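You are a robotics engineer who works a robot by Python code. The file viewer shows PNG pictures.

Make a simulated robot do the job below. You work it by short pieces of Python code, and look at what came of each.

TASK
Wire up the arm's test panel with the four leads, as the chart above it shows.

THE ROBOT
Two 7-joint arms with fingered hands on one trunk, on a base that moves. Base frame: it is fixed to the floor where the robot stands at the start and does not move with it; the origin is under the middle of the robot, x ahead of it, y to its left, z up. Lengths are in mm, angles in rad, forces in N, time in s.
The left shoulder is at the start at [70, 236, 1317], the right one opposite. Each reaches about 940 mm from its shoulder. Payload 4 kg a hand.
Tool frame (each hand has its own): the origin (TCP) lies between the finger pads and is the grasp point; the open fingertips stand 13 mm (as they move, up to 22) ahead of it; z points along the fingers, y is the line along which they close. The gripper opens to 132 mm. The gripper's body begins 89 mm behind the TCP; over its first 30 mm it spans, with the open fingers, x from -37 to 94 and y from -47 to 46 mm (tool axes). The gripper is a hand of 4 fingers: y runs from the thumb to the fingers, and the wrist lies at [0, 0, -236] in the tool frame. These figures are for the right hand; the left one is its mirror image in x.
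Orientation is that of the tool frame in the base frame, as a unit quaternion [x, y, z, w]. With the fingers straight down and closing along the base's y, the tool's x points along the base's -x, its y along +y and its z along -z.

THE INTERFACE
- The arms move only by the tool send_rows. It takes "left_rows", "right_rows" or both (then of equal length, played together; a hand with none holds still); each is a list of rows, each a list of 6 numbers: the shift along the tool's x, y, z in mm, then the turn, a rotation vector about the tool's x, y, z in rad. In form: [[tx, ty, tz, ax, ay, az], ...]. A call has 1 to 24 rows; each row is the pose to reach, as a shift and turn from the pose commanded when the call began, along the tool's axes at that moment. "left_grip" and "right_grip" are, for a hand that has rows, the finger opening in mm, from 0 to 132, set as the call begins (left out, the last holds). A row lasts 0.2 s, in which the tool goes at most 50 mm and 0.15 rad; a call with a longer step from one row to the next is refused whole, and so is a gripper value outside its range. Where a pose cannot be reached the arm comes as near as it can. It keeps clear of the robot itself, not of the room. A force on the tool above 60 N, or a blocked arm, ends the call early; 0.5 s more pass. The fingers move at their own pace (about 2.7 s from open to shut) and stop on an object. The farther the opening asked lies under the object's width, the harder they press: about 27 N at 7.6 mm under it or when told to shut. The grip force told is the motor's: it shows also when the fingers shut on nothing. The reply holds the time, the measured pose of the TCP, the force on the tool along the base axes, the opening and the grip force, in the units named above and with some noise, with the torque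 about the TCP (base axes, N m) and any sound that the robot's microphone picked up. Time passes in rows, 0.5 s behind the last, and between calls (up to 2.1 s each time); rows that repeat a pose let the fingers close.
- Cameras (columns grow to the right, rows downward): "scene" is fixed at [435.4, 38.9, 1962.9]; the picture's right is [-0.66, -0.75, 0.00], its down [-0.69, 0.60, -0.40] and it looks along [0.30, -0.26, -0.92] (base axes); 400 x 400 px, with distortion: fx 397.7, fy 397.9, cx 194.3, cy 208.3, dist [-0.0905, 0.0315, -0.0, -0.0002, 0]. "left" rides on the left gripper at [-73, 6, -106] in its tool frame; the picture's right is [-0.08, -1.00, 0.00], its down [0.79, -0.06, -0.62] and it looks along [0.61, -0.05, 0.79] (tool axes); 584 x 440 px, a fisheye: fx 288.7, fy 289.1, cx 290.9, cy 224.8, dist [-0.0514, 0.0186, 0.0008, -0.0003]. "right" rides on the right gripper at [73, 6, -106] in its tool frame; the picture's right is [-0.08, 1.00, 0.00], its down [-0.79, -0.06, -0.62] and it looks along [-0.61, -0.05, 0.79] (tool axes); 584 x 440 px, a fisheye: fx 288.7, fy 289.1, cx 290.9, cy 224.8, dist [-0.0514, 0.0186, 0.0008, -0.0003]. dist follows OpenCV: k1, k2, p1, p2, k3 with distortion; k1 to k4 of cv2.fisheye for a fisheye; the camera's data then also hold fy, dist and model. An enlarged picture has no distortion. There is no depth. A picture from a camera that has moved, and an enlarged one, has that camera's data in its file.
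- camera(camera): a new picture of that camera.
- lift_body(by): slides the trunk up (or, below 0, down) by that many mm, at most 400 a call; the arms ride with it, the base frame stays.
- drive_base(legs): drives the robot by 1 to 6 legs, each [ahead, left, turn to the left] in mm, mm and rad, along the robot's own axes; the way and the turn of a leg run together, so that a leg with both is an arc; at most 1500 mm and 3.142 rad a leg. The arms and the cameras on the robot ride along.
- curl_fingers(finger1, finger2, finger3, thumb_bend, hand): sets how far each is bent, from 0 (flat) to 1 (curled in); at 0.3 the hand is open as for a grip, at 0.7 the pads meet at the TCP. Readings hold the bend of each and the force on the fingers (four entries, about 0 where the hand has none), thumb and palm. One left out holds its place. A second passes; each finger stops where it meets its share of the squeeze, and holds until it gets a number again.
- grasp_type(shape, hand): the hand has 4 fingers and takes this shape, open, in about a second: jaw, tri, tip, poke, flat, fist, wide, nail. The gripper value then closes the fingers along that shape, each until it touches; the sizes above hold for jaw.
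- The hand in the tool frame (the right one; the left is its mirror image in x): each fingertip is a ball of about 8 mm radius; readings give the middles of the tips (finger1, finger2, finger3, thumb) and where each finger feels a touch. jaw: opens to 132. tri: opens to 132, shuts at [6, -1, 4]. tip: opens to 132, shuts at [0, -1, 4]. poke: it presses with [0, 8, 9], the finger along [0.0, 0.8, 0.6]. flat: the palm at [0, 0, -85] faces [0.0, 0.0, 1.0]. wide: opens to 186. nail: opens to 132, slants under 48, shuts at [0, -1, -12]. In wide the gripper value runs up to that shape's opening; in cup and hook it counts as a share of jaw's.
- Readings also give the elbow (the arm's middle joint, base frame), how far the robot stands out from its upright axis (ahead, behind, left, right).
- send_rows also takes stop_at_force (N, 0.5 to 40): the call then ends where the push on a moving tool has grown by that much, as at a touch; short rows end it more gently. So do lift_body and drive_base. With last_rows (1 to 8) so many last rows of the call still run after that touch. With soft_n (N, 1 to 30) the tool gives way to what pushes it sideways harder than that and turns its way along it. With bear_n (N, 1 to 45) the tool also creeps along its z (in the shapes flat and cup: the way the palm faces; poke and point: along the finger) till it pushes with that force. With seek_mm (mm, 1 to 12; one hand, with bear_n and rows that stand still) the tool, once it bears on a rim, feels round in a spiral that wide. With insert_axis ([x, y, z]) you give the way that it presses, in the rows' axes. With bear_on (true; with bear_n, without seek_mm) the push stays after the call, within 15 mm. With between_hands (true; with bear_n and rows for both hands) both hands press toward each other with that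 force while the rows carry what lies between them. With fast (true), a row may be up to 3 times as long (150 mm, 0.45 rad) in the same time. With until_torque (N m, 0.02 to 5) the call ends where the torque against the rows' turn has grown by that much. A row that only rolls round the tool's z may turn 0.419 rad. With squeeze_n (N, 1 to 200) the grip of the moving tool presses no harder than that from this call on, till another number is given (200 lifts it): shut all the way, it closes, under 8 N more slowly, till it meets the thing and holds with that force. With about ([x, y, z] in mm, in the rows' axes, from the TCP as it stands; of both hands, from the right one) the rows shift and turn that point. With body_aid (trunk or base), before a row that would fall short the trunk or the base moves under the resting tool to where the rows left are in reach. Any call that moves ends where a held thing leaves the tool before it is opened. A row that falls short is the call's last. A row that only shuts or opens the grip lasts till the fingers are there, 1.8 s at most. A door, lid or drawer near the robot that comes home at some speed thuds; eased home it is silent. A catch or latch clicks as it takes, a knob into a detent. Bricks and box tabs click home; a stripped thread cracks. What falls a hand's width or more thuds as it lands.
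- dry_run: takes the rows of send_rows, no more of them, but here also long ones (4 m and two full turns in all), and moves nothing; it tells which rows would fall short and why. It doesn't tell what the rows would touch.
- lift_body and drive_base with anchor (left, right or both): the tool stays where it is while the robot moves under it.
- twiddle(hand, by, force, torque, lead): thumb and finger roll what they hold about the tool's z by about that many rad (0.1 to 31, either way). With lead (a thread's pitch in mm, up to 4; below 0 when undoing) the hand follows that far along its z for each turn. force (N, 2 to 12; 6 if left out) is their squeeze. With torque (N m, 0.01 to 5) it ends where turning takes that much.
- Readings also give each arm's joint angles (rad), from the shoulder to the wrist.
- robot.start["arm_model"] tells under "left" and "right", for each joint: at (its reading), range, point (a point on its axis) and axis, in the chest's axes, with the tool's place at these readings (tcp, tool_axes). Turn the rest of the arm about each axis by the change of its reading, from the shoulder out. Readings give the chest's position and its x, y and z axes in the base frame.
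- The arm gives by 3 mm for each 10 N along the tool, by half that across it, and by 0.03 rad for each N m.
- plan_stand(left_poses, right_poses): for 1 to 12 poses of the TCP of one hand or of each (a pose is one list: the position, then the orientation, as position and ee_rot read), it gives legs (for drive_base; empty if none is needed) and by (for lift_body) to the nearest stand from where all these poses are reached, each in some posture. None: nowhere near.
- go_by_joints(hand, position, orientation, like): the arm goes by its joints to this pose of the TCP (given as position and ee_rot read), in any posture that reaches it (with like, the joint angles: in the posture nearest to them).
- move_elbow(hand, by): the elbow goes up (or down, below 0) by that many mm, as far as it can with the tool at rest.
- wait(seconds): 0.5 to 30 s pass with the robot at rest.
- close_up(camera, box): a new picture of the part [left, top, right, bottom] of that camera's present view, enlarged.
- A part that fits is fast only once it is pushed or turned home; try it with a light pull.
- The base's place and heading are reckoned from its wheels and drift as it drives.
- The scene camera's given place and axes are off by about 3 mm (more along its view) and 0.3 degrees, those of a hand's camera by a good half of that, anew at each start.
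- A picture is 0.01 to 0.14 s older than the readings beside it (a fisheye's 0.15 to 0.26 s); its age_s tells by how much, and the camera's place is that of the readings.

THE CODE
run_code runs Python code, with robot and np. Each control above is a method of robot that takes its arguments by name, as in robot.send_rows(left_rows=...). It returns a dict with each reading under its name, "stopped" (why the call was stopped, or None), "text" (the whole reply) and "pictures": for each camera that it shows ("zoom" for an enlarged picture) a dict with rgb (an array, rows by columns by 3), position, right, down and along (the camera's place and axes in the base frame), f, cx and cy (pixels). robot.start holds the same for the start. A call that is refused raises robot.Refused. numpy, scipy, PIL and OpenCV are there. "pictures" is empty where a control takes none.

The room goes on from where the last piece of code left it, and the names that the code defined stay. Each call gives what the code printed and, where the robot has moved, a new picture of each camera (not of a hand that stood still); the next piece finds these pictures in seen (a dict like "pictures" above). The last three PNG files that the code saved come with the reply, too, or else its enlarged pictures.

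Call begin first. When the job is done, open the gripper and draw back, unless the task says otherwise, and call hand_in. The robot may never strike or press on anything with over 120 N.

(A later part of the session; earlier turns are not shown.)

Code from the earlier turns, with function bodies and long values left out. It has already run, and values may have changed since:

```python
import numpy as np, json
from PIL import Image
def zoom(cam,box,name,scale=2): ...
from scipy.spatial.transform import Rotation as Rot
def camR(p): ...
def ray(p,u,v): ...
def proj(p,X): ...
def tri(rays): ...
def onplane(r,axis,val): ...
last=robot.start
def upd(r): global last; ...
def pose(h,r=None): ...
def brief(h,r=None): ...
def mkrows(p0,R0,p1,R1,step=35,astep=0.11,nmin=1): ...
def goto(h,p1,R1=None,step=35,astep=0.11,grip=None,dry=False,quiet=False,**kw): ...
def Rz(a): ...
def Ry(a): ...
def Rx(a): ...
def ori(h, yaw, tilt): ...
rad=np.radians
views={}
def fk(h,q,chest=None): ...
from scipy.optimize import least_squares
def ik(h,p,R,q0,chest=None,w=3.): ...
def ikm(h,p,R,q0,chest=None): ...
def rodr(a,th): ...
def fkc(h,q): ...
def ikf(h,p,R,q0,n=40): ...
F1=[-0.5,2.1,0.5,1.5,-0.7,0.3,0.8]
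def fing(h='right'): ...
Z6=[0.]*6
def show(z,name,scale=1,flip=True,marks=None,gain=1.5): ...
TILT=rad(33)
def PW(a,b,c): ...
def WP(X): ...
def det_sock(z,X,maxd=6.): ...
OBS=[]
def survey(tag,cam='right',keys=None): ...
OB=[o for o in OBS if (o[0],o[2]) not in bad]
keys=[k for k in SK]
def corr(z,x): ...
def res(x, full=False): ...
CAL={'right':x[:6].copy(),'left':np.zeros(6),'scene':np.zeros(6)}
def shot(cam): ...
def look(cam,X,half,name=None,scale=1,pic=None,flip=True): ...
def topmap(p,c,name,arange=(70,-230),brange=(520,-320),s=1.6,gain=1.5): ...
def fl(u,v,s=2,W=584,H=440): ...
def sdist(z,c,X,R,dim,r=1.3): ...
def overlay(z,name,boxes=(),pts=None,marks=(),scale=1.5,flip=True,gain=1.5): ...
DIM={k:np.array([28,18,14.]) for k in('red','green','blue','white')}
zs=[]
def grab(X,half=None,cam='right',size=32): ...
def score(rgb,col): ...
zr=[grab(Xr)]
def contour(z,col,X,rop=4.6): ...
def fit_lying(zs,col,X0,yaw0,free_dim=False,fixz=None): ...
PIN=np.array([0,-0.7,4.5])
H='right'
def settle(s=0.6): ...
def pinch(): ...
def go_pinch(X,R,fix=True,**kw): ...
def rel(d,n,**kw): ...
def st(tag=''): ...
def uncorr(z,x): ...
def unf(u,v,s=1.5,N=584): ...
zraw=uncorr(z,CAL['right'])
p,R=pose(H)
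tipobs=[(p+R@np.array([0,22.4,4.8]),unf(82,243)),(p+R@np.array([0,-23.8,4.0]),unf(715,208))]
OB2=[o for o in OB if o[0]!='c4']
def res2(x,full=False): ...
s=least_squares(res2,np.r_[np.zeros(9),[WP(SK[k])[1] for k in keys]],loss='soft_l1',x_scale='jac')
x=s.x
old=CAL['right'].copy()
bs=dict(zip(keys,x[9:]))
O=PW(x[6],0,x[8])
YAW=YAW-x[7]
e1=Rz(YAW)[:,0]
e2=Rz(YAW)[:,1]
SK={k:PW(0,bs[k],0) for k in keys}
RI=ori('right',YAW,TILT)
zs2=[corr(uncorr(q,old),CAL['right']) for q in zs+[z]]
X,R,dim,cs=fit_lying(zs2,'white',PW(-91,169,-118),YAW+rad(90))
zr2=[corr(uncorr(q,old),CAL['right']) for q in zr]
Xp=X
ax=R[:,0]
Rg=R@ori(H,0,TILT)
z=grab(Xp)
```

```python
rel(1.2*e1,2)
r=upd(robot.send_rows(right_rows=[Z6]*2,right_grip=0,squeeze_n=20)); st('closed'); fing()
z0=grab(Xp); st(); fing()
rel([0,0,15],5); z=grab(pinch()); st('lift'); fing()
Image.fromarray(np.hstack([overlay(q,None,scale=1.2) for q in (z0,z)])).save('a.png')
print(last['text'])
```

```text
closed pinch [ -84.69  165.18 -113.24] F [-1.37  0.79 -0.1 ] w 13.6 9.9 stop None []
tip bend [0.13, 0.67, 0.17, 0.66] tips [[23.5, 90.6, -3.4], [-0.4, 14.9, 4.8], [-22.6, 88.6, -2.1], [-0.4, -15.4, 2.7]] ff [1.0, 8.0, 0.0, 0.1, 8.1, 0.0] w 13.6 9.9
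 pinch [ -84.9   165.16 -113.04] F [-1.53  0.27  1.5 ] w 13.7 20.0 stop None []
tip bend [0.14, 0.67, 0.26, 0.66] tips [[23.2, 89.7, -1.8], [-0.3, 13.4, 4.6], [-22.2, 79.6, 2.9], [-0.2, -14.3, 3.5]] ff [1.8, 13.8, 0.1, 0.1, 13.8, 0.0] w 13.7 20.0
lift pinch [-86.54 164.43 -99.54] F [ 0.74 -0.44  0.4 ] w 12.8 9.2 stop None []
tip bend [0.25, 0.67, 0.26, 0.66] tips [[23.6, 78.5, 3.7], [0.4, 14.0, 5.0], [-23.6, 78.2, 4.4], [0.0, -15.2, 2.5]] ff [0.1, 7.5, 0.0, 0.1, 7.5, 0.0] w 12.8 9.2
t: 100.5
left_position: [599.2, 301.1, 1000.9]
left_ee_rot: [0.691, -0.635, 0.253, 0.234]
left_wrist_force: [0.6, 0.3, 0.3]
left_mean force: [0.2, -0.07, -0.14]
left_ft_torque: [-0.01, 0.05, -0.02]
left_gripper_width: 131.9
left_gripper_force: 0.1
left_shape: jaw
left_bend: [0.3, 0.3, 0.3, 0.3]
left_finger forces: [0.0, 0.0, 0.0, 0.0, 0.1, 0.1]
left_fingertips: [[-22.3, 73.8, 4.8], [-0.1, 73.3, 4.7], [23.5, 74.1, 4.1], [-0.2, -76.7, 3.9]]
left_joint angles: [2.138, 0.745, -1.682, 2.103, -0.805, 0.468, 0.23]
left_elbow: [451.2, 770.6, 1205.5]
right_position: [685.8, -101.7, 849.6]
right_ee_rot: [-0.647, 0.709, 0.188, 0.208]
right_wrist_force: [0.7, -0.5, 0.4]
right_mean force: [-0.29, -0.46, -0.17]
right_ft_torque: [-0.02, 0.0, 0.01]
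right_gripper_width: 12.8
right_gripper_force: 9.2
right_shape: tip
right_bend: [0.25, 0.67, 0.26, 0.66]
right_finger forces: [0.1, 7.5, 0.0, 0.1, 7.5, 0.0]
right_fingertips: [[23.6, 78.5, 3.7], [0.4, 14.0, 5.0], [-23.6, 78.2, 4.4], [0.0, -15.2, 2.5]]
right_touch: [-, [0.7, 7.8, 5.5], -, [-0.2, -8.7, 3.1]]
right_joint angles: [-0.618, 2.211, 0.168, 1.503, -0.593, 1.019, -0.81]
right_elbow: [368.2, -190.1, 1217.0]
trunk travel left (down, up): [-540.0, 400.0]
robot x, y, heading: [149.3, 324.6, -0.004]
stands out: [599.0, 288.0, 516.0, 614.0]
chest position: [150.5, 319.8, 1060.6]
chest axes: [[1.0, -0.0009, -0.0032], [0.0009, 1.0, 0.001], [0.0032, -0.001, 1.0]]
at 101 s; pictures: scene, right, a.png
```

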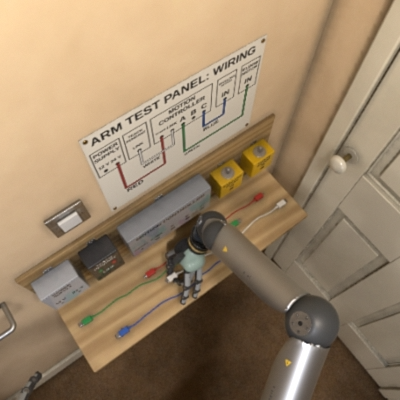

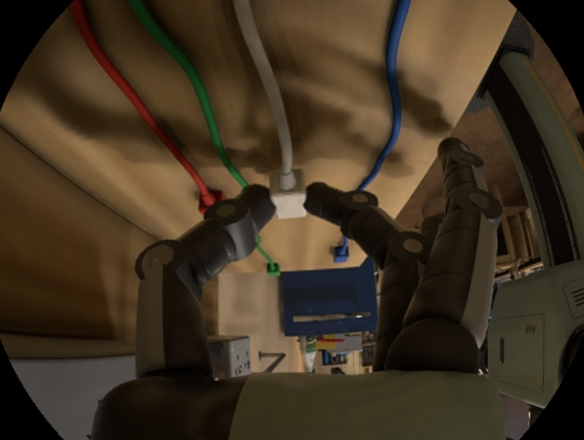

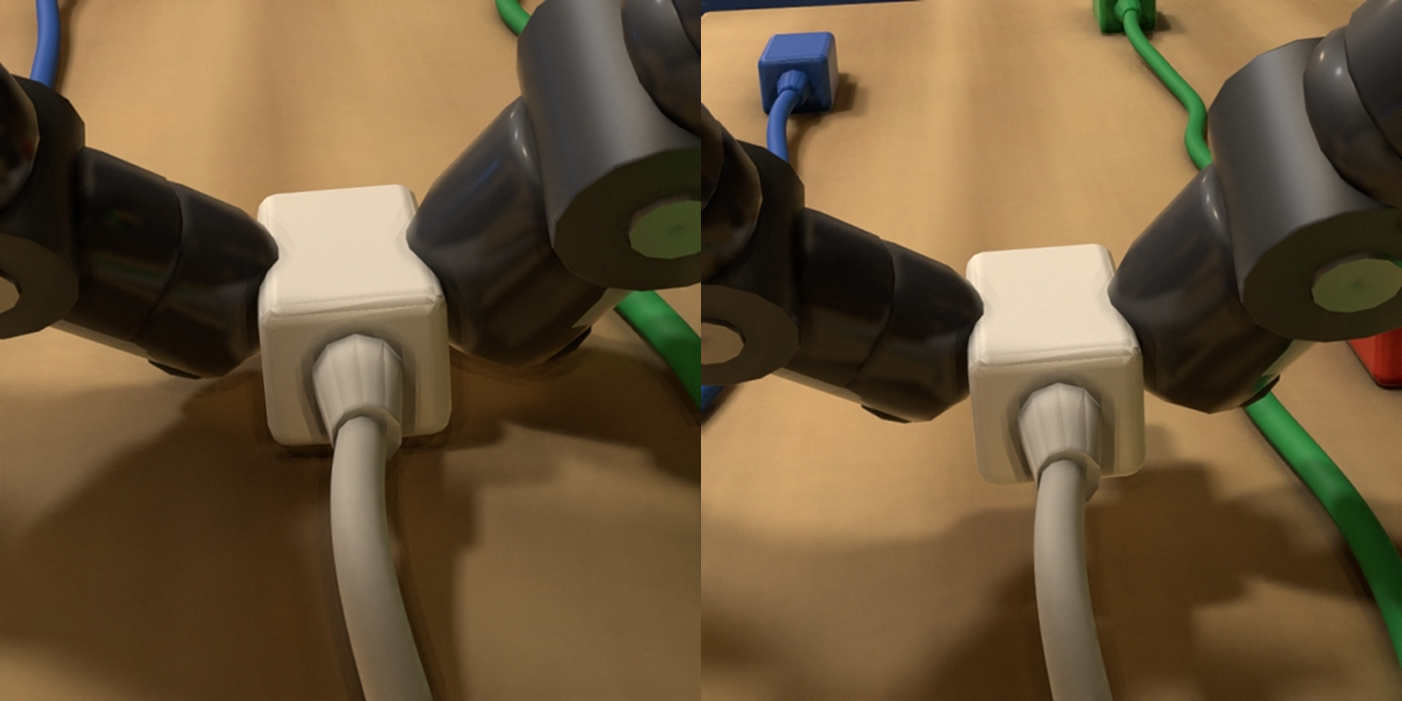

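```python
r=upd(robot.send_rows(right_rows=[Z6]*2,right_grip=7,squeeze_n=200)); fing(); settle(1.5); fing(); settle(2); fing()
r=upd(robot.curl_fingers(finger1=0,finger3=0,hand='right')); fing(); settle(1.5); fing()
rel([0,0,5],2); fing()
z=grab(pinch()); overlay(z,'a.png',marks=[pinch()]);
```

```text
tip bend [0.25, 0.67, 0.27, 0.66] tips [[23.6, 78.5, 3.7], [0.4, 14.0, 5.0], [-22.8, 76.8, 3.8], [0.0, -15.2, 2.5]] ff [0.1, 7.6, 0.0, 0.1, 7.5, 0.0] w 12.8 9.6
tip bend [0.25, 0.67, 0.27, 0.66] tips [[23.6, 78.5, 3.7], [0.4, 14.0, 5.0], [-22.8, 76.8, 3.8], [0.0, -15.2, 2.5]] ff [0.0, 7.5, 0.0, 0.0, 7.5, 0.1] w 12.8 8.8
tip bend [0.25, 0.67, 0.27, 0.66] tips [[23.6, 78.5, 3.7], [0.4, 14.0, 5.0], [-22.8, 76.8, 3.8], [0.0, -15.2, 2.5]] ff [0.1, 7.5, 0.0, 0.1, 7.5, 0.1] w 12.8 9.2
fingers bend [0.02, 0.67, 0.0, 0.66] tips [[22.9, 101.4, -10.9], [0.4, 14.0, 5.0], [-23.6, 103.7, -13.2], [0.0, -15.2, 2.5]] ff [0.0, 7.4, 0.0, 0.1, 7.5, 0.0] w 104.2 7.4
fingers bend [0.0, 0.67, 0.0, 0.66] tips [[22.2, 103.3, -12.3], [0.4, 14.0, 5.0], [-23.6, 103.7, -13.2], [0.0, -15.2, 2.5]] ff [0.1, 7.5, 0.1, 0.1, 7.5, 0.0] w 106.4 7.3
fingers bend [0.0, 0.67, 0.0, 0.66] tips [[22.2, 103.3, -12.3], [0.4, 14.0, 5.0], [-23.6, 103.7, -13.2], [0.0, -15.2, 2.5]] ff [0.1, 7.5, 0.1, 0.0, 7.5, 0.0] w 106.4 7.8
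at 108 s; pictures: scene, right, a.png
```

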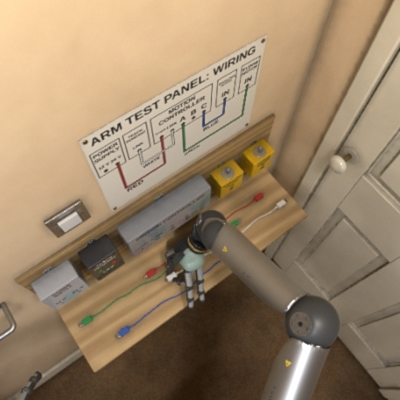

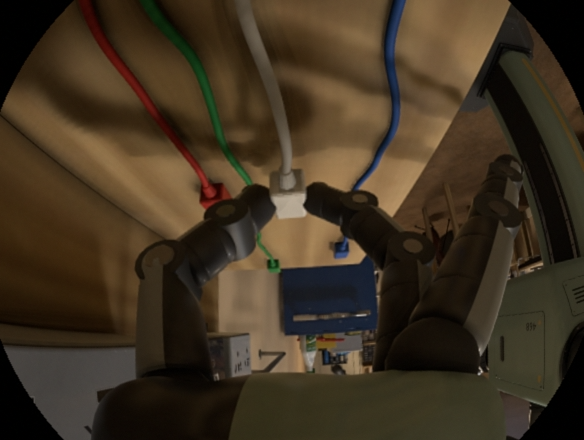

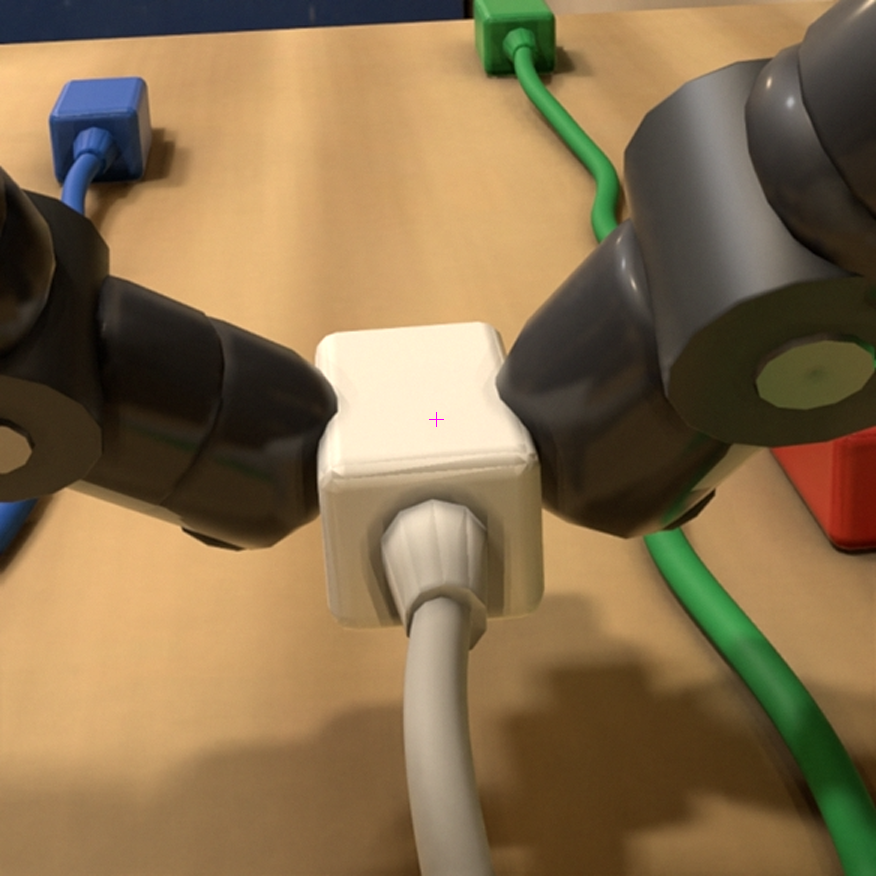

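```python
goto('left',[600,480,1000],ori('left',rad(-85),rad(40)),quiet=True)
goto(H,PW(-88,462,-95)-Rg@PIN,Rg,dry=True)
c=np.array(last['chest position'])
for dy in (0,60,120,180):
    print(dy,ikf(H,PW(-88,462,-112)-c-[0,dy,0],Rg,last['right_joint angles']))
```

```text
every row is in reach
right fingertips at the last pose, as now bent (base frame): [[602.0, 178.0, 852.0], [694.0, 198.0, 850.0], [605.0, 216.0, 878.0], [722.0, 194.0, 851.0]]
0 (array([-0.97,  2.44,  0.76,  1.81, -0.49,  0.55, -0.21]), np.float64(3.91729752039e-13), array([ 307.16, -443.78,  140.71]), np.float64(0.13055478744691174))
60 (array([-0.89,  2.36,  0.64,  1.78, -0.48,  0.63, -0.31]), np.float64(2.8608085676595054e-13), array([ 283.28, -466.28,  144.41]), np.float64(0.20617573827385316))
120 (array([-0.83,  2.3 ,  0.53,  1.73, -0.5 ,  0.72, -0.43]), np.float64(2.6124504675792344e-13), array([ 262.93, -484.08,  144.02]), np.float64(0.2696085144846352))
180 (array([-0.79,  2.25,  0.43,  1.65, -0.53,  0.82, -0.56]), np.float64(3.629404982914063e-13), array([ 248.16, -495.81,  142.7 ]), np.float64(0.31177171762726585))
at 111 s; pictures: scene, left
```

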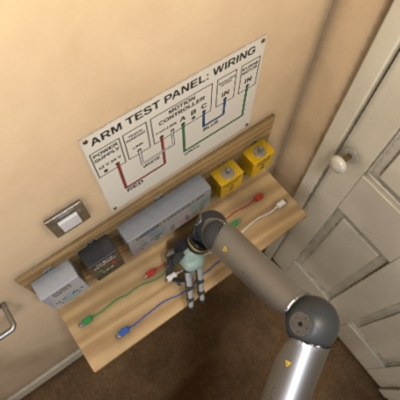

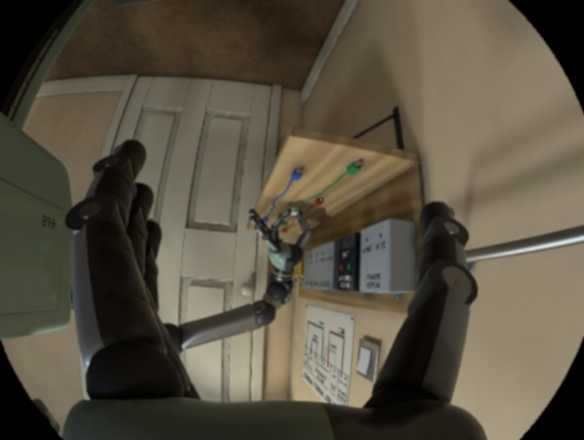

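```python
go_pinch(PW(-93,300,-95),Rg,fix=False,step=10); st()
go_pinch(PW(-93,455,-95),Rg,fix=False,step=10); st(); fing()
CALS=np.zeros(6)
def smap(name='a.png',c=-117):
    z=robot.close_up(camera='scene',box=[50,160,320,400])['pictures']['zoom']
    return topmap(z,c,name,gain=1.2)
smap();
```

```text
pinch [-93.44 300.35 -94.32] F [ 0.03  0.91 -0.9 ] w 106.4 7.6 stop None []
 pinch [-94.51 454.59 -94.52] F [ 0.66  0.56 -0.2 ] w 106.4 7.0 stop None []
fingers bend [0.0, 0.67, 0.0, 0.66] tips [[22.2, 103.3, -12.3], [0.4, 14.0, 5.0], [-23.6, 103.7, -13.2], [0.0, -15.2, 2.5]] ff [0.0, 7.3, 0.0, 0.1, 7.3, 0.0] w 106.4 7.0
at 118 s; pictures: scene, right, a.png
```

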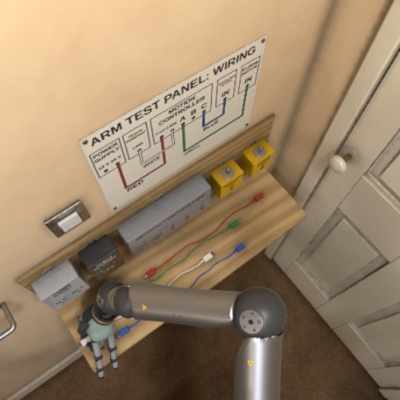

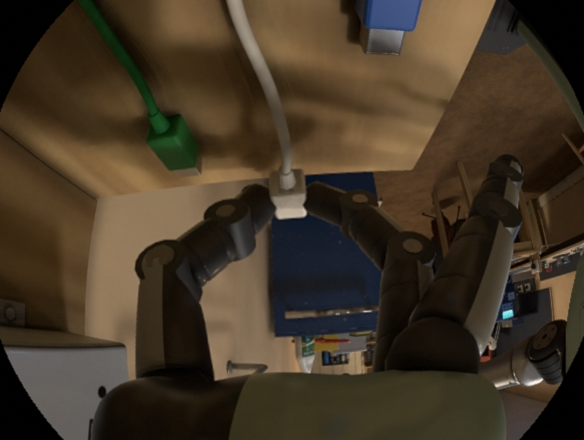

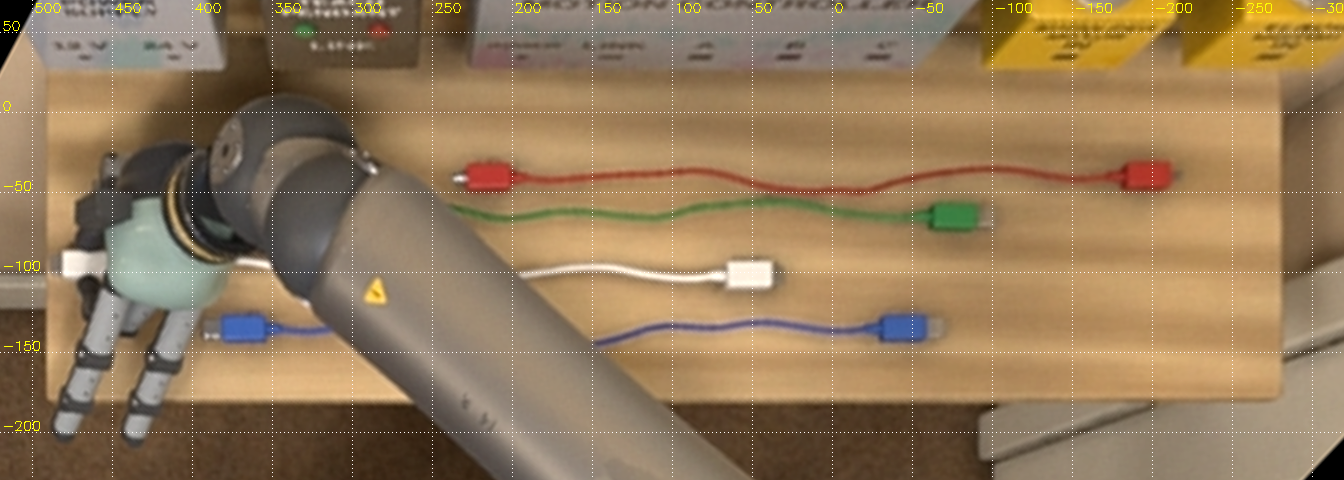

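```python
go_pinch(PW(-93,455,-110),Rg); st()
r=rel([0,0,-7],14,stop_at_force=2.0); st('touch')
r=upd(robot.curl_fingers(finger2=0.62,thumb_bend=0.62,hand='right')); fing(); st()
r=rel([0,0,-6],12,stop_at_force=3.0); st('touch'); fing(); settle(); st(); print(last.get('right_touch'),last['right_mean force'])
z=grab(pinch()); overlay(z,'a.png',marks=[pinch()]);
```

```text
pinch [ -94.46  455.2  -109.82] F [ 0.21 -0.08  0.5 ] w 106.4 7.3 stop None []
touch pinch [ -93.    454.52 -112.32] F [-0.27 -0.32 -0.3 ] w 106.3 7.8 stop stopped in row 13 (right hand): the force on the tool changed by as much as was asked; the commanded pose now lies on the row's line, as far along as the tool got []
fingers bend [0.0, 0.62, 0.0, 0.62] tips [[23.2, 102.5, -13.0], [0.3, 21.3, 5.2], [-23.6, 103.7, -13.2], [-0.1, -23.0, 3.8]] ff [0.1, 0.1, 0.0, 0.1, 0.4, 0.0] w 113.7 0.3
 pinch [ -93.    454.62 -112.02] F [-0.06 -0.51  0.  ] w 113.7 0.3 stop None []
touch pinch [ -93.59  452.37 -111.82] F [ 1.53 -0.27  3.8 ] w 113.7 1.7 stop stopped in row 4 (right hand): the force on the tool changed by as much as was asked; the commanded pose now lies on the row's line, as far along as the tool got []
fingers bend [0.0, 0.62, 0.0, 0.64] tips [[23.2, 102.5, -13.0], [0.3, 21.3, 5.2], [-23.6, 103.7, -13.2], [0.4, -22.0, 5.0]] ff [0.0, 0.1, 0.0, 0.0, 3.7, 0.0] w 113.7 1.7
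 pinch [ -93.3   453.79 -113.52] F [-0.28 -0.22  1.3 ] w 114.5 0.8 stop None []
[None, [5.4, 19.7, 13.7], None, None] [0.62, 0.19, 1.51]
at 127 s; pictures: scene, right, a.png
```

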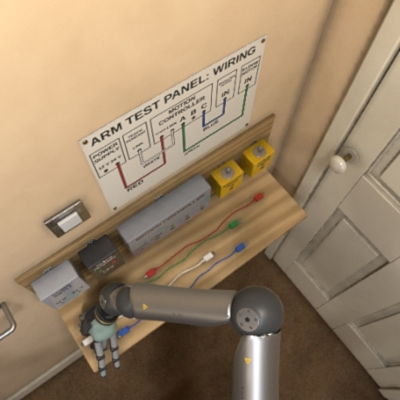

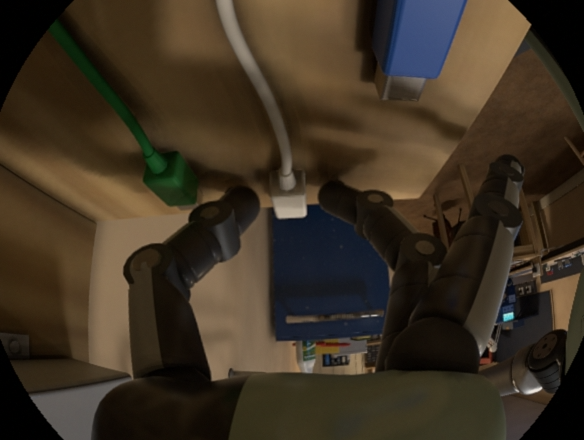

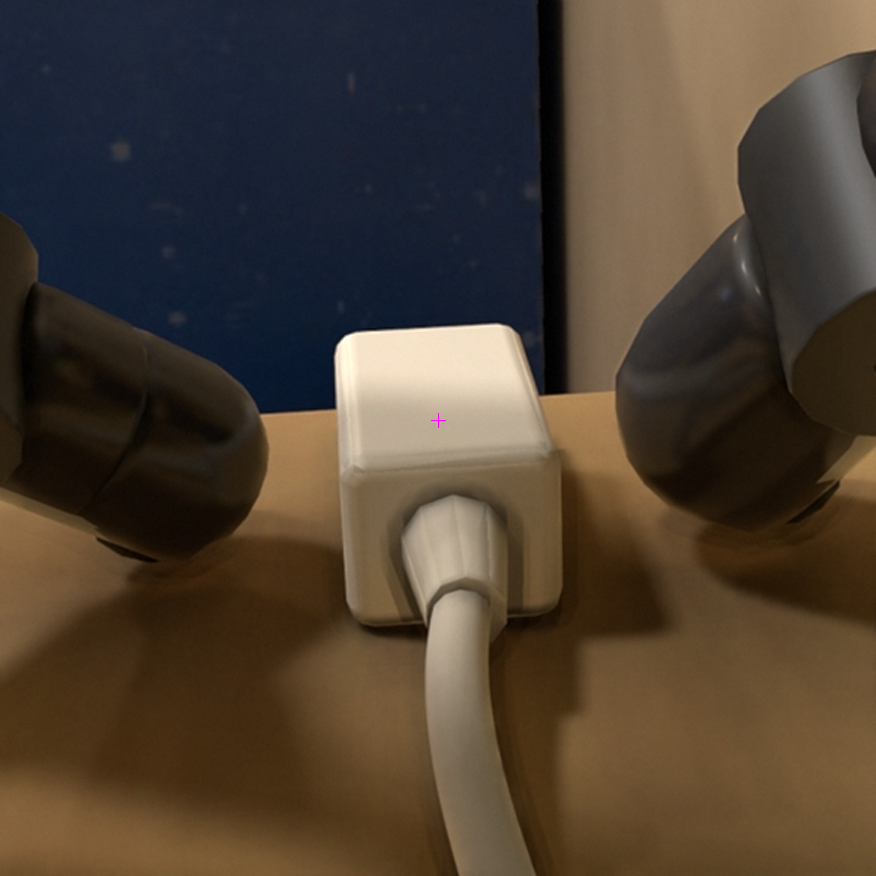

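```python
go_pinch(PW(-97,452,-80),Rg,fix=False,step=10)
r=upd(robot.grasp_type(shape='tip',hand='right'))
go_pinch(PW(-125,250,-40),ori(H,YAW+rad(45),TILT),fix=False,grip=28); st()
go_pinch(PW(-125,-20,-40),ori(H,YAW,TILT),fix=False); st()
Xg=PW(-61,-78,-117); Xb=PW(-130,-47,-117)
zg=[grab(Xg)]; zb=[]
go_pinch(PW(-125,-40,-50),ori(H,YAW-rad(45),TILT),fix=False); st(); zg.append(grab(Xg)); zb.append(grab(Xb))
Rg=ori(H,YAW-rad(90),TILT)
goto(H,PW(-125,-60,-55)-Rg@PIN,Rg,dry=True); brief(H); fing()
```

```text
pinch [-123.95  251.04  -36.82] F [ 0.41 -0.07 -0.6 ] w 28.2 0.1 stop None []
 pinch [-128.24  -21.82  -40.03] F [-0.5  -0.04  0.5 ] w 28.2 0.0 stop None []
 pinch [-123.06  -30.96  -47.51] F [ 0.75 -0.54 -0.8 ] w 28.2 0.1 stop None []
right hand would fall short: row 2, 3, 4, 5, 6, 7, 8, 9, 10, 11, 12 (row 2: joint 1, 5 at its end (1 is at the shoulder); short by 3.0 mm and 0.14 rad; another posture of the arm reaches the last pose; with body_aid the robot looks for a place from which the rows are in reach)
right fingertips at the last pose, as now bent (base frame): [[731.0, -301.0, 890.0], [651.0, -321.0, 889.0], [728.0, -339.0, 915.0], [605.0, -317.0, 890.0]]
right t 136.9 p [632.1, -289.4, 901.9] F [-0.4, -0.7, -0.8] T [0.01, -0.02, -0.02] w 28.2 0.1 stop None elb [212.4, -263.9, 1060.8] q [-0.97, 1.463, 1.36, 1.878, -1.473, -0.276, 0.559]
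tip bend [0.03, 0.61, 0.03, 0.61] tips [[23.3, 99.5, -9.6], [-0.7, 22.5, 5.8], [-23.0, 100.1, -10.0], [0.0, -23.8, 4.3]] ff [0.0, 0.0, 0.0, 0.0, 0.1, 0.1] w 28.2 0.1
at 137 s; pictures: scene, right, 254_zoom.png, 258_zoom.png, 261_zoom.png
```

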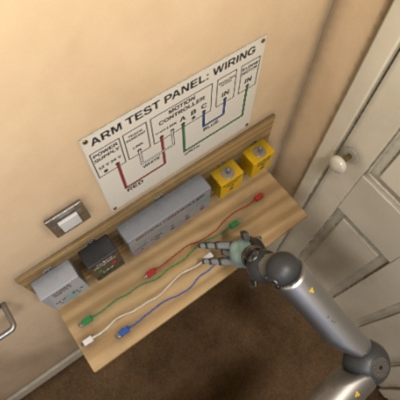

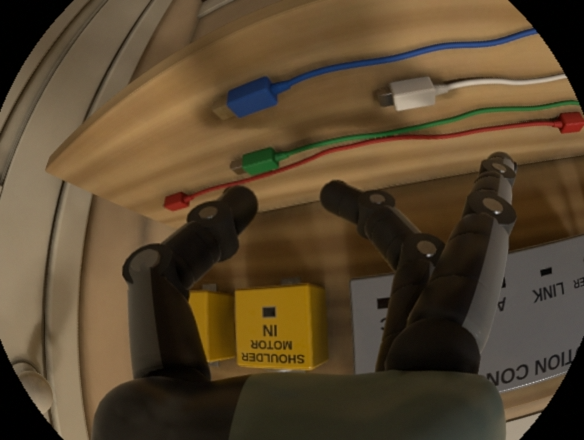

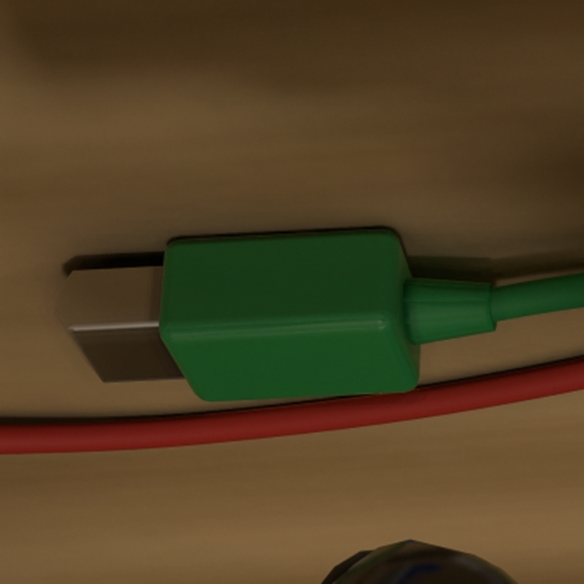

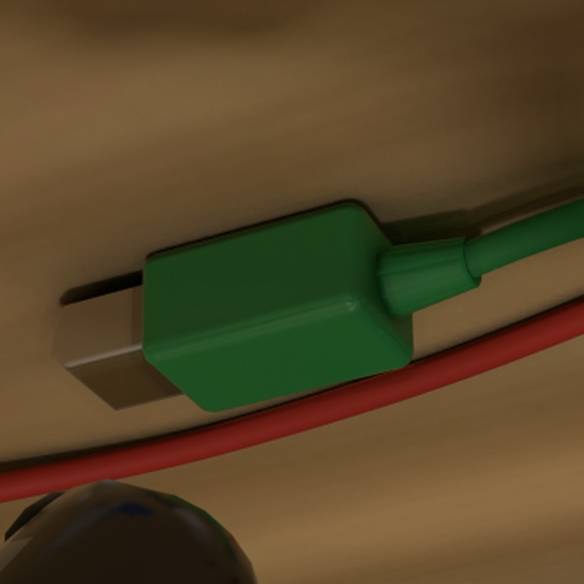

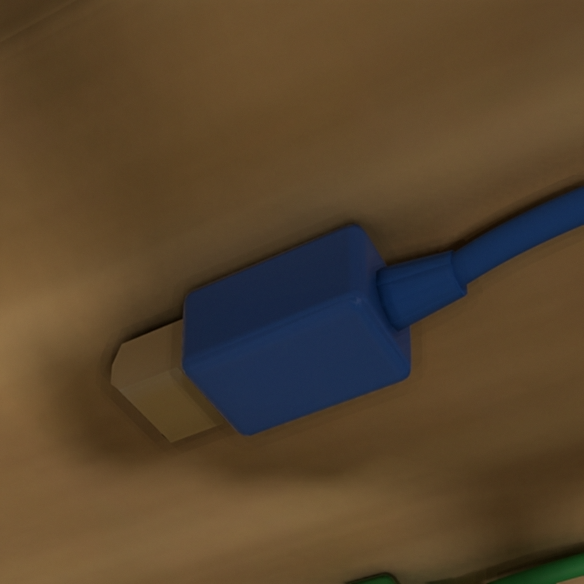

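```python
c=np.array(last['chest position'])
def best_stand(poses,q0=F1,dxs=(0,40,80),dys=(-60,0,60,120),dzs=(-60,-30,0,40,80),top=6):
    c=np.array(last['chest position']); out=[]
    for dx in dxs:
        for dy in dys:
            for dz in dzs:
                cc=c+[dx,dy,dz]; q=q0; ms=[]; qs=[]
                for X,R in poses:
                    q,e,el,m=ikf(H,X-R@PIN-cc,R,q,25); ms.append(m if e<1 else -1); qs.append(q)
                out.append((round(min(ms),2),(dx,dy,dz),qs))
    out.sort(key=lambda r:-r[0])
    for r in out[:top]+[r for r in out if r[1]==(0,0,0)]: print(r[0],r[1],*r[2])
best_stand([(PW(-20,-222,0),RI),(PW(-61,-74,-114),Rg),(PW(-110,-60,-70),Rg)])
for col,zz,X0 in (('green',zg,Xg),('blue',zb,Xb)): fit_lying(zz,col,X0,YAW-rad(90),col=='green')
```

```text
0.29 (80, 60, 40) [-0.8   1.98  0.03  0.52 -0.46  1.04  0.08] [-0.81  2.15  0.23  1.41 -1.18 -0.05  1.91] [-0.47  2.2  -0.06  1.67 -1.17 -0.02  2.  ]
0.25 (40, 0, 40) [-0.58  1.98  0.09  0.82 -0.71  0.75 -0.02] [-0.91  2.3   0.31  1.43 -1.2   0.02  2.06] [-0.62  2.31  0.11  1.69 -1.21  0.04  2.15]
0.24 (80, 60, 0) [-0.78  2.03 -0.03  0.46 -0.46  1.13  0.1 ] [-0.7   2.18  0.19  1.42 -1.22 -0.01  1.88] [-0.38  2.26 -0.1   1.67 -1.19  0.06  1.97]
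0.23 (80, 60, -30) [-0.76  2.06 -0.09  0.41 -0.4   1.2   0.18] [-0.63  2.23  0.13  1.43 -1.23  0.05  1.87] [-0.34  2.31 -0.12  1.66 -1.21  0.11  1.94]
0.21 (40, 0, 0) [-0.56  2.03  0.08  0.76 -0.76  0.82 -0.04] [-0.81  2.32  0.27  1.44 -1.23  0.07  2.03] [-0.53  2.36  0.08  1.69 -1.24  0.11  2.12]
0.21 (80, 60, -60) [-0.75  2.08 -0.16  0.36 -0.25  1.28  0.33] [-0.57  2.28  0.07  1.43 -1.23  0.12  1.86] [-0.3   2.35 -0.13  1.64 -1.23  0.17  1.91]
0.17 (0, 0, 0) [-0.79  2.12  0.11  0.62 -0.56  0.95  0.16] [-0.94  2.4   0.35  1.25 -1.23  0.14  1.98] [-0.67  2.39  0.19  1.53 -1.25  0.14  2.07]
green abc [ -66.6   -78.14 -113.44] yaw -91.2 dim [26.48 14.86 13.06] inl 0.94 off [-0.15  0.07  0.15 -0.09]
blue abc [-126.5   -52.   -122.53] yaw -89.6 dim [28. 16. 14.] inl 0.95 off [-0. -0.]
at 137 s; pictures: none, as the robot has not moved
```

```python
go_pinch(PW(-130,-30,-30),ori(H,YAW-rad(10),TILT),fix=False); st()
r=upd(robot.lift_body(by=40,anchor='right'))
r=upd(robot.drive_base(legs=[[50,10,0]],anchor='right')); brief(H); print(r['robot x, y, heading'],r['chest position'])
r=upd(robot.move_elbow(hand='right',by=250)); brief(H); st()
goto(H,PW(-125,-60,-55)-Rg@PIN,Rg,dry=True);
```

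```text
pinch [-130.17  -29.5   -30.52] F [ 0.37  0.43 -0.5 ] w 28.2 0.1 stop None []
right t 141.1 p [622.0, -287.5, 919.1] F [0.1, 0.4, -0.3] T [-0.02, 0.0, 0.02] w 28.2 0.0 stop None elb [191.0, -245.7, 1074.9] q [-1.103, 1.244, 1.491, 1.965, -1.41, -0.176, 0.286]
[195.8, 331.3, 0.003] [197.2, 329.7, 1116.1]
right t 141.7 p [622.5, -287.2, 919.0] F [0.5, 0.3, -0.4] T [0.01, 0.0, -0.01] w 28.2 0.0 stop None elb [193.3, -245.9, 1081.8] q [-1.134, 1.244, 1.506, 1.965, -1.393, -0.173, 0.288]
 pinch [-132.71  -29.21  -30.12] F [ 0.47  0.34 -0.4 ] w 28.2 0.0 stop None []
right hand would fall short: row 4, 5, 6, 7, 8, 9, 10, 11, 12 (row 4: joint 1, 5 at its end (1 is at the shoulder); short by 2.0 mm and 0.122 rad; another posture of the arm reaches the last pose; with body_aid the robot looks for a place from which the rows are in reach)
right fingertips at the last pose, as now bent (base frame): [[732.0, -301.0, 890.0], [652.0, -322.0, 890.0], [729.0, -340.0, 915.0], [606.0, -318.0, 891.0]]
at 142 s; pictures: scene, right, left
```

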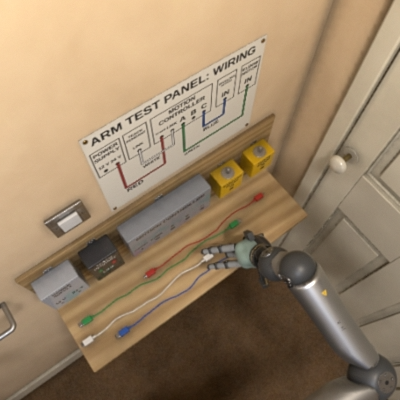

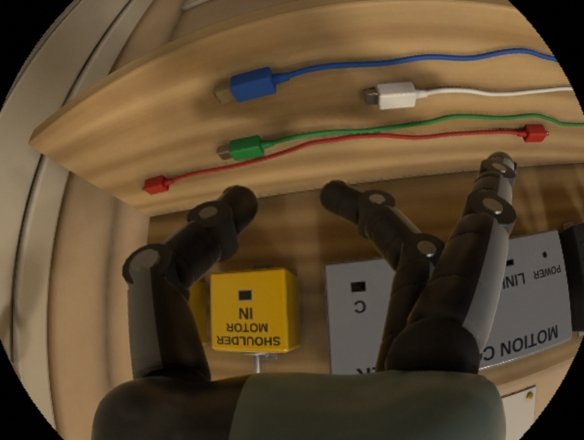

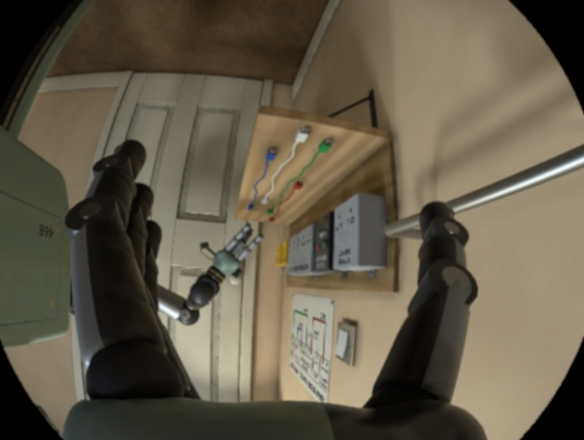

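```python
def preview(q1,h='right'):
    q0=np.array(last[h+'_joint angles'])
    for t in np.linspace(0,1,7):
        p,R,P=fk(h,q0+(q1-q0)*t); print('   ',WP(p),'elbow',P[3],'wrist',WP(P[5]))
go_pinch(PW(-200,-50,20),ori(H,YAW-rad(10),TILT),fix=False); st(); brief(H)
c=np.array(last['chest position'])
Rt=ori(H,YAW-rad(60),TILT); pt=PW(-170,-50,10)
q,e,el,m=ikf(H,pt-c,Rt,[-0.3,2.2,0.1,1.7,-1.1,0.1,1.5]); print(q,e,m); preview(q)
```

```text
pinch [-157.71  -37.11  -12.4 ] F [-0.42  0.27 -0.1 ] w 28.2 0.0 stop None []
right t 142.7 p [596.9, -293.0, 936.7] F [-0.4, 0.3, -0.1] T [-0.02, -0.02, -0.03] w 28.2 0.0 stop None elb [170.2, -238.6, 1080.5] q [-1.164, 1.196, 1.627, 1.995, -1.466, -0.124, 0.272]
[ 0.2   2.22 -0.39  2.1  -1.12 -0.1   1.57] 2.0172138270510573e-13 0.34075134548419106
    [-163.49  -35.42   -6.07] elbow [ 172.99 -240.37 1076.99] wrist [-292.38  -13.15  190.72]
    [-105.06   49.41  -30.71] elbow [ 236.11 -252.02 1083.22] wrist [-228.23   44.38  170.89]
    [-76.13 109.24 -42.41] elbow [ 286.88 -253.79 1113.59] wrist [-188.34   98.68  165.28]
    [-69.62 127.89 -47.25] elbow [ 317.02 -247.28 1161.4 ] wrist [-170.96  132.87  166.17]
    [-80.12 100.65 -42.45] elbow [ 321.6  -233.83 1217.87] wrist [-171.98  137.05  172.2 ]
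    [-110.58   35.14  -23.02] elbow [ 299.19 -214.25 1273.3 ] wrist [-191.38  110.37  185.9 ]
    [-171.1   -50.43    8.76] elbow [ 251.82 -188.63 1318.09] wrist [-234.92   60.99  207.13]
at 143 s; pictures: scene, right
```

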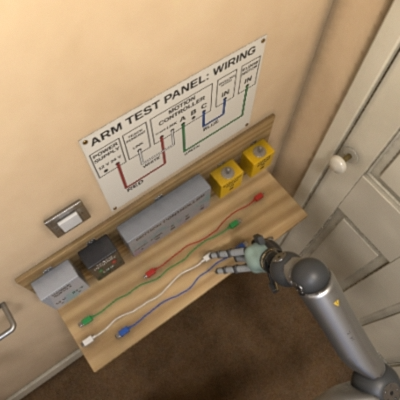

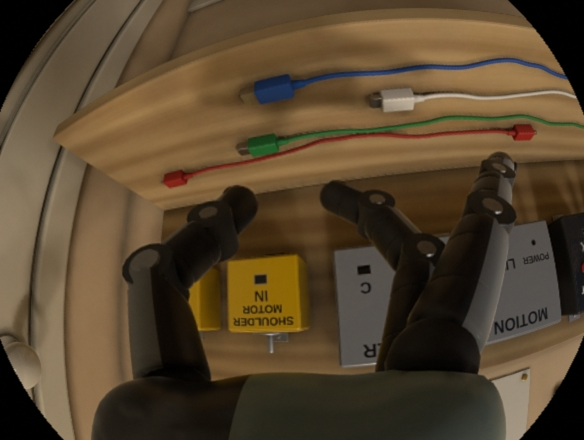

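```python
r=upd(robot.drive_base(legs=[[-200,0,0]])); st()
c=np.array(last['chest position'])
pt=PW(-170,-50,10)+[-200,0,0]
q,e,el,m=ikf(H,pt-c,Rt,[-0.3,2.2,0.1,1.7,-1.1,0.1,1.5]); print(q,e,m)
r=upd(robot.go_by_joints(hand='right',position=list(map(float,pt)),orientation=list(map(float,Rot.from_matrix(Rt).as_quat())),like=list(map(float,q)))); brief(H); st()
r=upd(robot.drive_base(legs=[[200,0,0]])); st(); brief(H); print(r['robot x, y, heading'])
goto(H,PW(-125,-60,-55)-Rg@PIN,Rg,dry=True);
```

```text
pinch [-353.84  -52.39  -10.81] F [ 0.23 -0.38 -0.2 ] w 28.2 0.1 stop None []
[ 0.23  2.22 -0.41  2.11 -1.11 -0.1   1.57] 1.9960419728078225e-13 0.3409119588384715
right t 148.9 p [386.6, -306.3, 956.8] F [0.2, 0.6, -0.3] T [0.0, 0.0, -0.04] w 28.2 0.0 stop None elb [46.5, -193.2, 1310.3] q [0.264, 2.206, -0.408, 2.115, -1.15, -0.105, 1.555]
 pinch [-367.9   -69.12    7.67] F [ 0.15  0.61 -0.3 ] w 28.2 0.0 stop None []
 pinch [-173.09  -54.04    5.27] F [0.06 0.51 0.3 ] w 28.2 0.0 stop None []
right t 151.0 p [582.0, -307.4, 954.4] F [0.1, 0.5, 0.3] T [0.03, 0.01, -0.02] w 28.2 0.0 stop None elb [243.4, -192.9, 1311.6] q [0.26, 2.204, -0.405, 2.114, -1.152, -0.105, 1.557]
[198.0, 331.9, -0.006]
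every row is in reach
right fingertips at the last pose, as now bent (base frame): [[732.0, -303.0, 891.0], [652.0, -323.0, 891.0], [728.0, -341.0, 916.0], [606.0, -319.0, 892.0]]
at 151 s; pictures: scene, right, left
```

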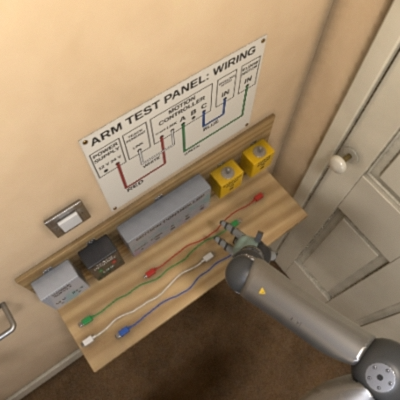

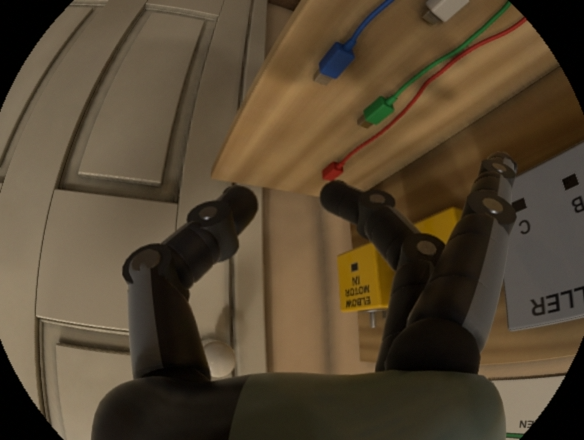

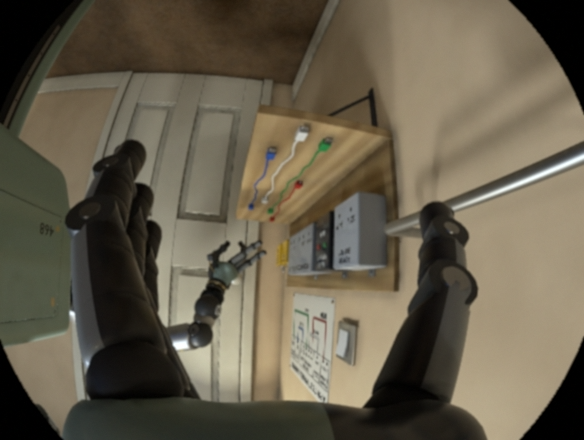

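```python
AREA={'elbow':107,'shoulder':107,'A':107,'B':107,'C':107,'LINK':65,'pend':65,'POWER':30,'24V':30,'12V':30}
def register(obs,apply=True):
    global O,YAW,e1,e2,SK,RI
    def f(x):
        out=[]
        for tag,cam,k,uv,z_ in obs:
            X=PW(x[0],x[1],x[2])+bs[k]*(e2+x[3]/300*e1)
            out.append((proj(z_,X)-uv)*((X-z_['position'])@z_['along'])/z_['f'])
        return np.r_[np.ravel(out),x*0.03]
    s=least_squares(f,np.zeros(4),loss='soft_l1',f_scale=0.5); x=s.x
    print('reg',x,'res',f(x)[:-4].reshape(-1,2).T)
    if apply:
        O=PW(*x[:3]); YAW=YAW-x[3]/300; e1=Rz(YAW)[:,0];e2=Rz(YAW)[:,1]
        SK={k:PW(0,bs[k],0) for k in keys}; RI=ori('right',YAW,TILT)
def survey(tag,cam='right',ks=None,maxd=9):
    settle(); p=shot(cam); views[tag]=p; got=[]
    for k in ks or SK:
        X=SK[k]; c=(X-p['position'])@camR(p)
        if np.arctan2(np.hypot(c[0],c[1]),c[2])>rad(42): continue
        z=look(cam,X,int(max(16,288*22/np.linalg.norm(c))),pic=p); b=det_sock(z,X,maxd)
        if b and 0.6<b[2]/AREA[k]<1.35: OBS.append((tag,cam,k,b[1],{a:v for a,v in z.items() if a!='rgb'})); got.append((k,round(float(b[0]),1),round(b[2])))
    print(tag,got)
OBS=[]
survey('d0')
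go_pinch(PW(-110,-120,20),ori(H,YAW-rad(20),TILT)); survey('d1'); brief(H)
go_pinch(PW(-60,-222,10),RI); survey('d2'); brief(H)
go_pinch(PW(-70,-105,10),RI); survey('d3'); brief(H)
go_pinch(PW(-80,30,20),RI); survey('d4'); brief(H)
register(OBS)
```

```text
d0 [('elbow', 2.7, 81)]
d1 []
right t 155.1 p [640.4, -379.2, 968.2] F [0.1, -1.0, -0.4] T [0.0, 0.0, 0.0] w 28.2 0.0 stop None elb [217.7, -211.8, 1275.7] q [0.436, 2.133, -0.674, 1.735, -0.761, 0.223, 0.541]
d2 [('elbow', 2.0, 118), ('shoulder', 1.3, 121)]
right t 158.1 p [678.4, -485.7, 957.8] F [1.0, 0.5, 0.1] T [0.0, -0.02, -0.02] w 28.2 0.0 stop None elb [310.9, -226.1, 1241.1] q [-0.145, 1.99, -0.368, 1.03, -0.6, 0.744, 0.037]
d3 [('elbow', 2.9, 115), ('shoulder', 2.9, 116), ('C', 1.7, 114)]
right t 160.9 p [678.5, -368.2, 960.0] F [0.8, -0.2, 1.4] T [-0.01, 0.02, 0.01] w 28.2 0.0 stop None elb [249.8, -220.5, 1265.8] q [0.291, 2.061, -0.579, 1.576, -0.682, 0.421, 0.206]
d4 [('shoulder', 3.5, 114), ('B', 2.2, 111), ('LINK', 1.5, 73)]
right t 163.9 p [680.7, -232.1, 969.1] F [-0.5, -0.6, 0.8] T [0.0, 0.0, 0.04] w 28.2 0.1 stop None elb [224.3, -208.3, 1279.7] q [0.398, 2.122, -0.496, 2.002, -0.757, 0.201, 0.501]
reg [-1.81 -2.14  0.07 -0.1 ] res [[-0.09 -0.52 -0.44 -0.23  0.6   0.33  0.26 -0.01  0.09]
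 [ 0.02  0.7   0.52 -0.5  -0.42 -0.27  0.03  0.05  0.08]]
at 164 s; pictures: scene, right, 313_zoom.png, 314_zoom.png, 315_zoom.png
```

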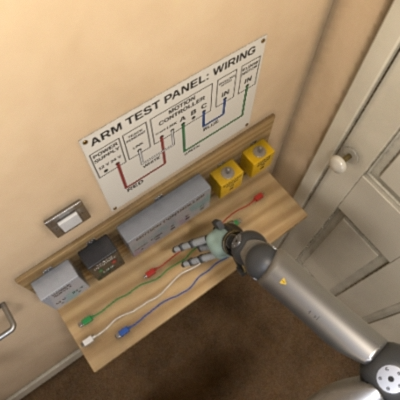

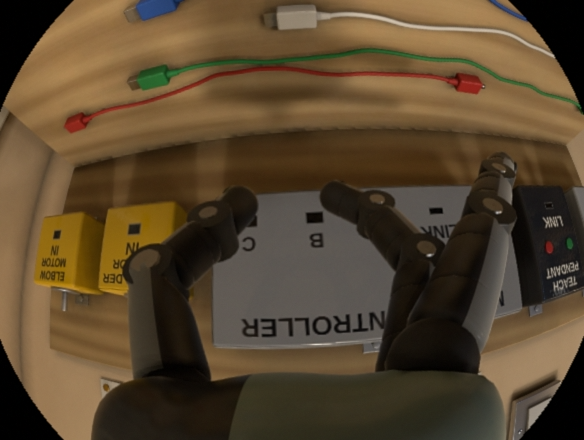

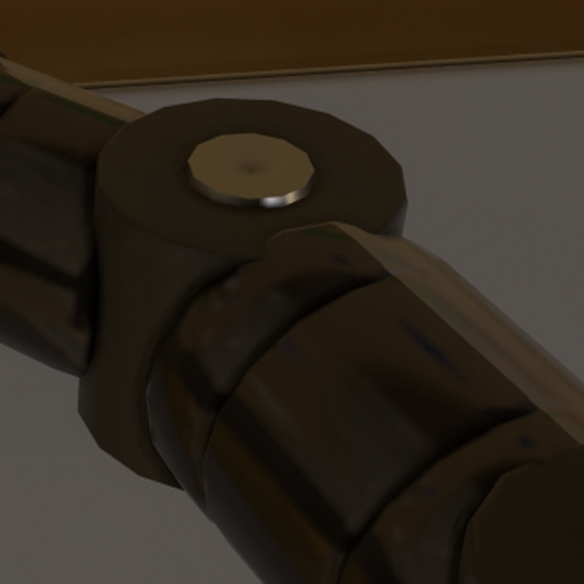

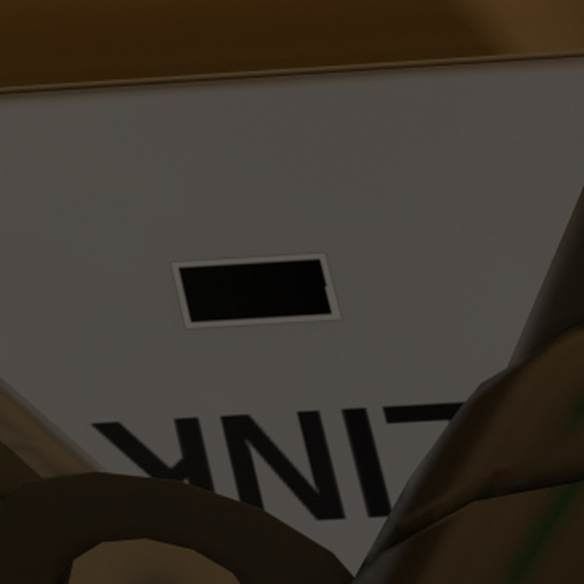

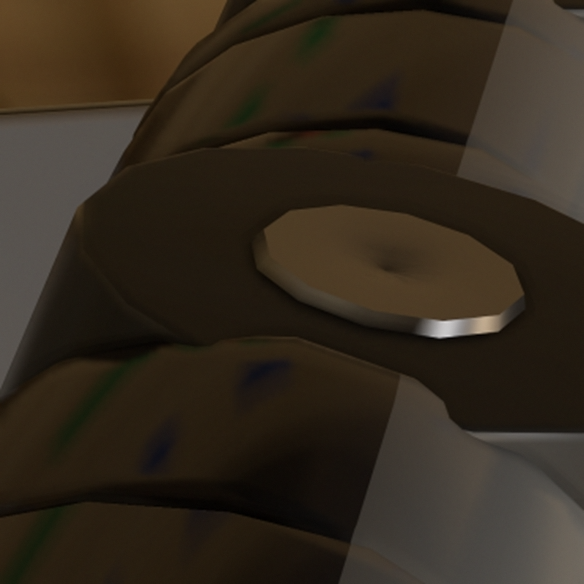

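```python
for k in ('green','blue'): DIM[k]=np.array([27.2,15.3,13.5])
Xg=PW(-61,-79,-117); Rg=ori(H,YAW-rad(90),TILT)
zg=[grab(Xg)]
go_pinch(PW(-125,-60,-30),ori(H,YAW-rad(40),TILT),fix=False); zg.append(grab(Xg)); brief(H)
go_pinch(PW(-125,-70,-60),Rg); zg.append(grab(Xg)); brief(H)
go_pinch(PW(-95,-55,-86),Rg); zg.append(grab(Xg)); st()
X,R,dim,cs=fit_lying(zg,'green',Xg,YAW-rad(90),True)
im=[overlay(z,None,[(X,R,dim),(X+R[:,0]*(dim[0]/2+6),R,[12,11.5,8.5])],c,scale=1) for z,c in zip(zg,cs)]
Image.fromarray(np.vstack([np.hstack(im[:2]),np.hstack(im[2:])])).save('a.png')
```

```text
right t 167.0 p [625.6, -318.2, 917.8] F [0.1, 0.7, 0.4] T [0.02, -0.03, -0.02] w 28.2 0.1 stop None elb [235.8, -215.0, 1270.8] q [0.356, 2.096, -0.574, 2.026, -0.923, -0.145, 1.091]
right t 170.8 p [629.2, -329.8, 889.2] F [0.0, 0.0, -0.7] T [0.0, -0.01, 0.0] w 28.2 0.0 stop None elb [391.3, -180.7, 1289.8] q [-0.483, 2.231, 0.038, 1.756, -1.243, -0.026, 2.1]
 pinch [-93.91 -54.67 -86.18] F [-0.04  0.5  -0.4 ] w 28.2 0.0 stop None []
green abc [ -61.7   -80.19 -118.06] yaw -91.6 dim [27.39 15.36 13.49] inl 0.87 off [ 0.15  1.9  -1.56  0.06 -1.19 -1.09  0.03  0.04]
at 174 s; pictures: scene, right, a.png
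```

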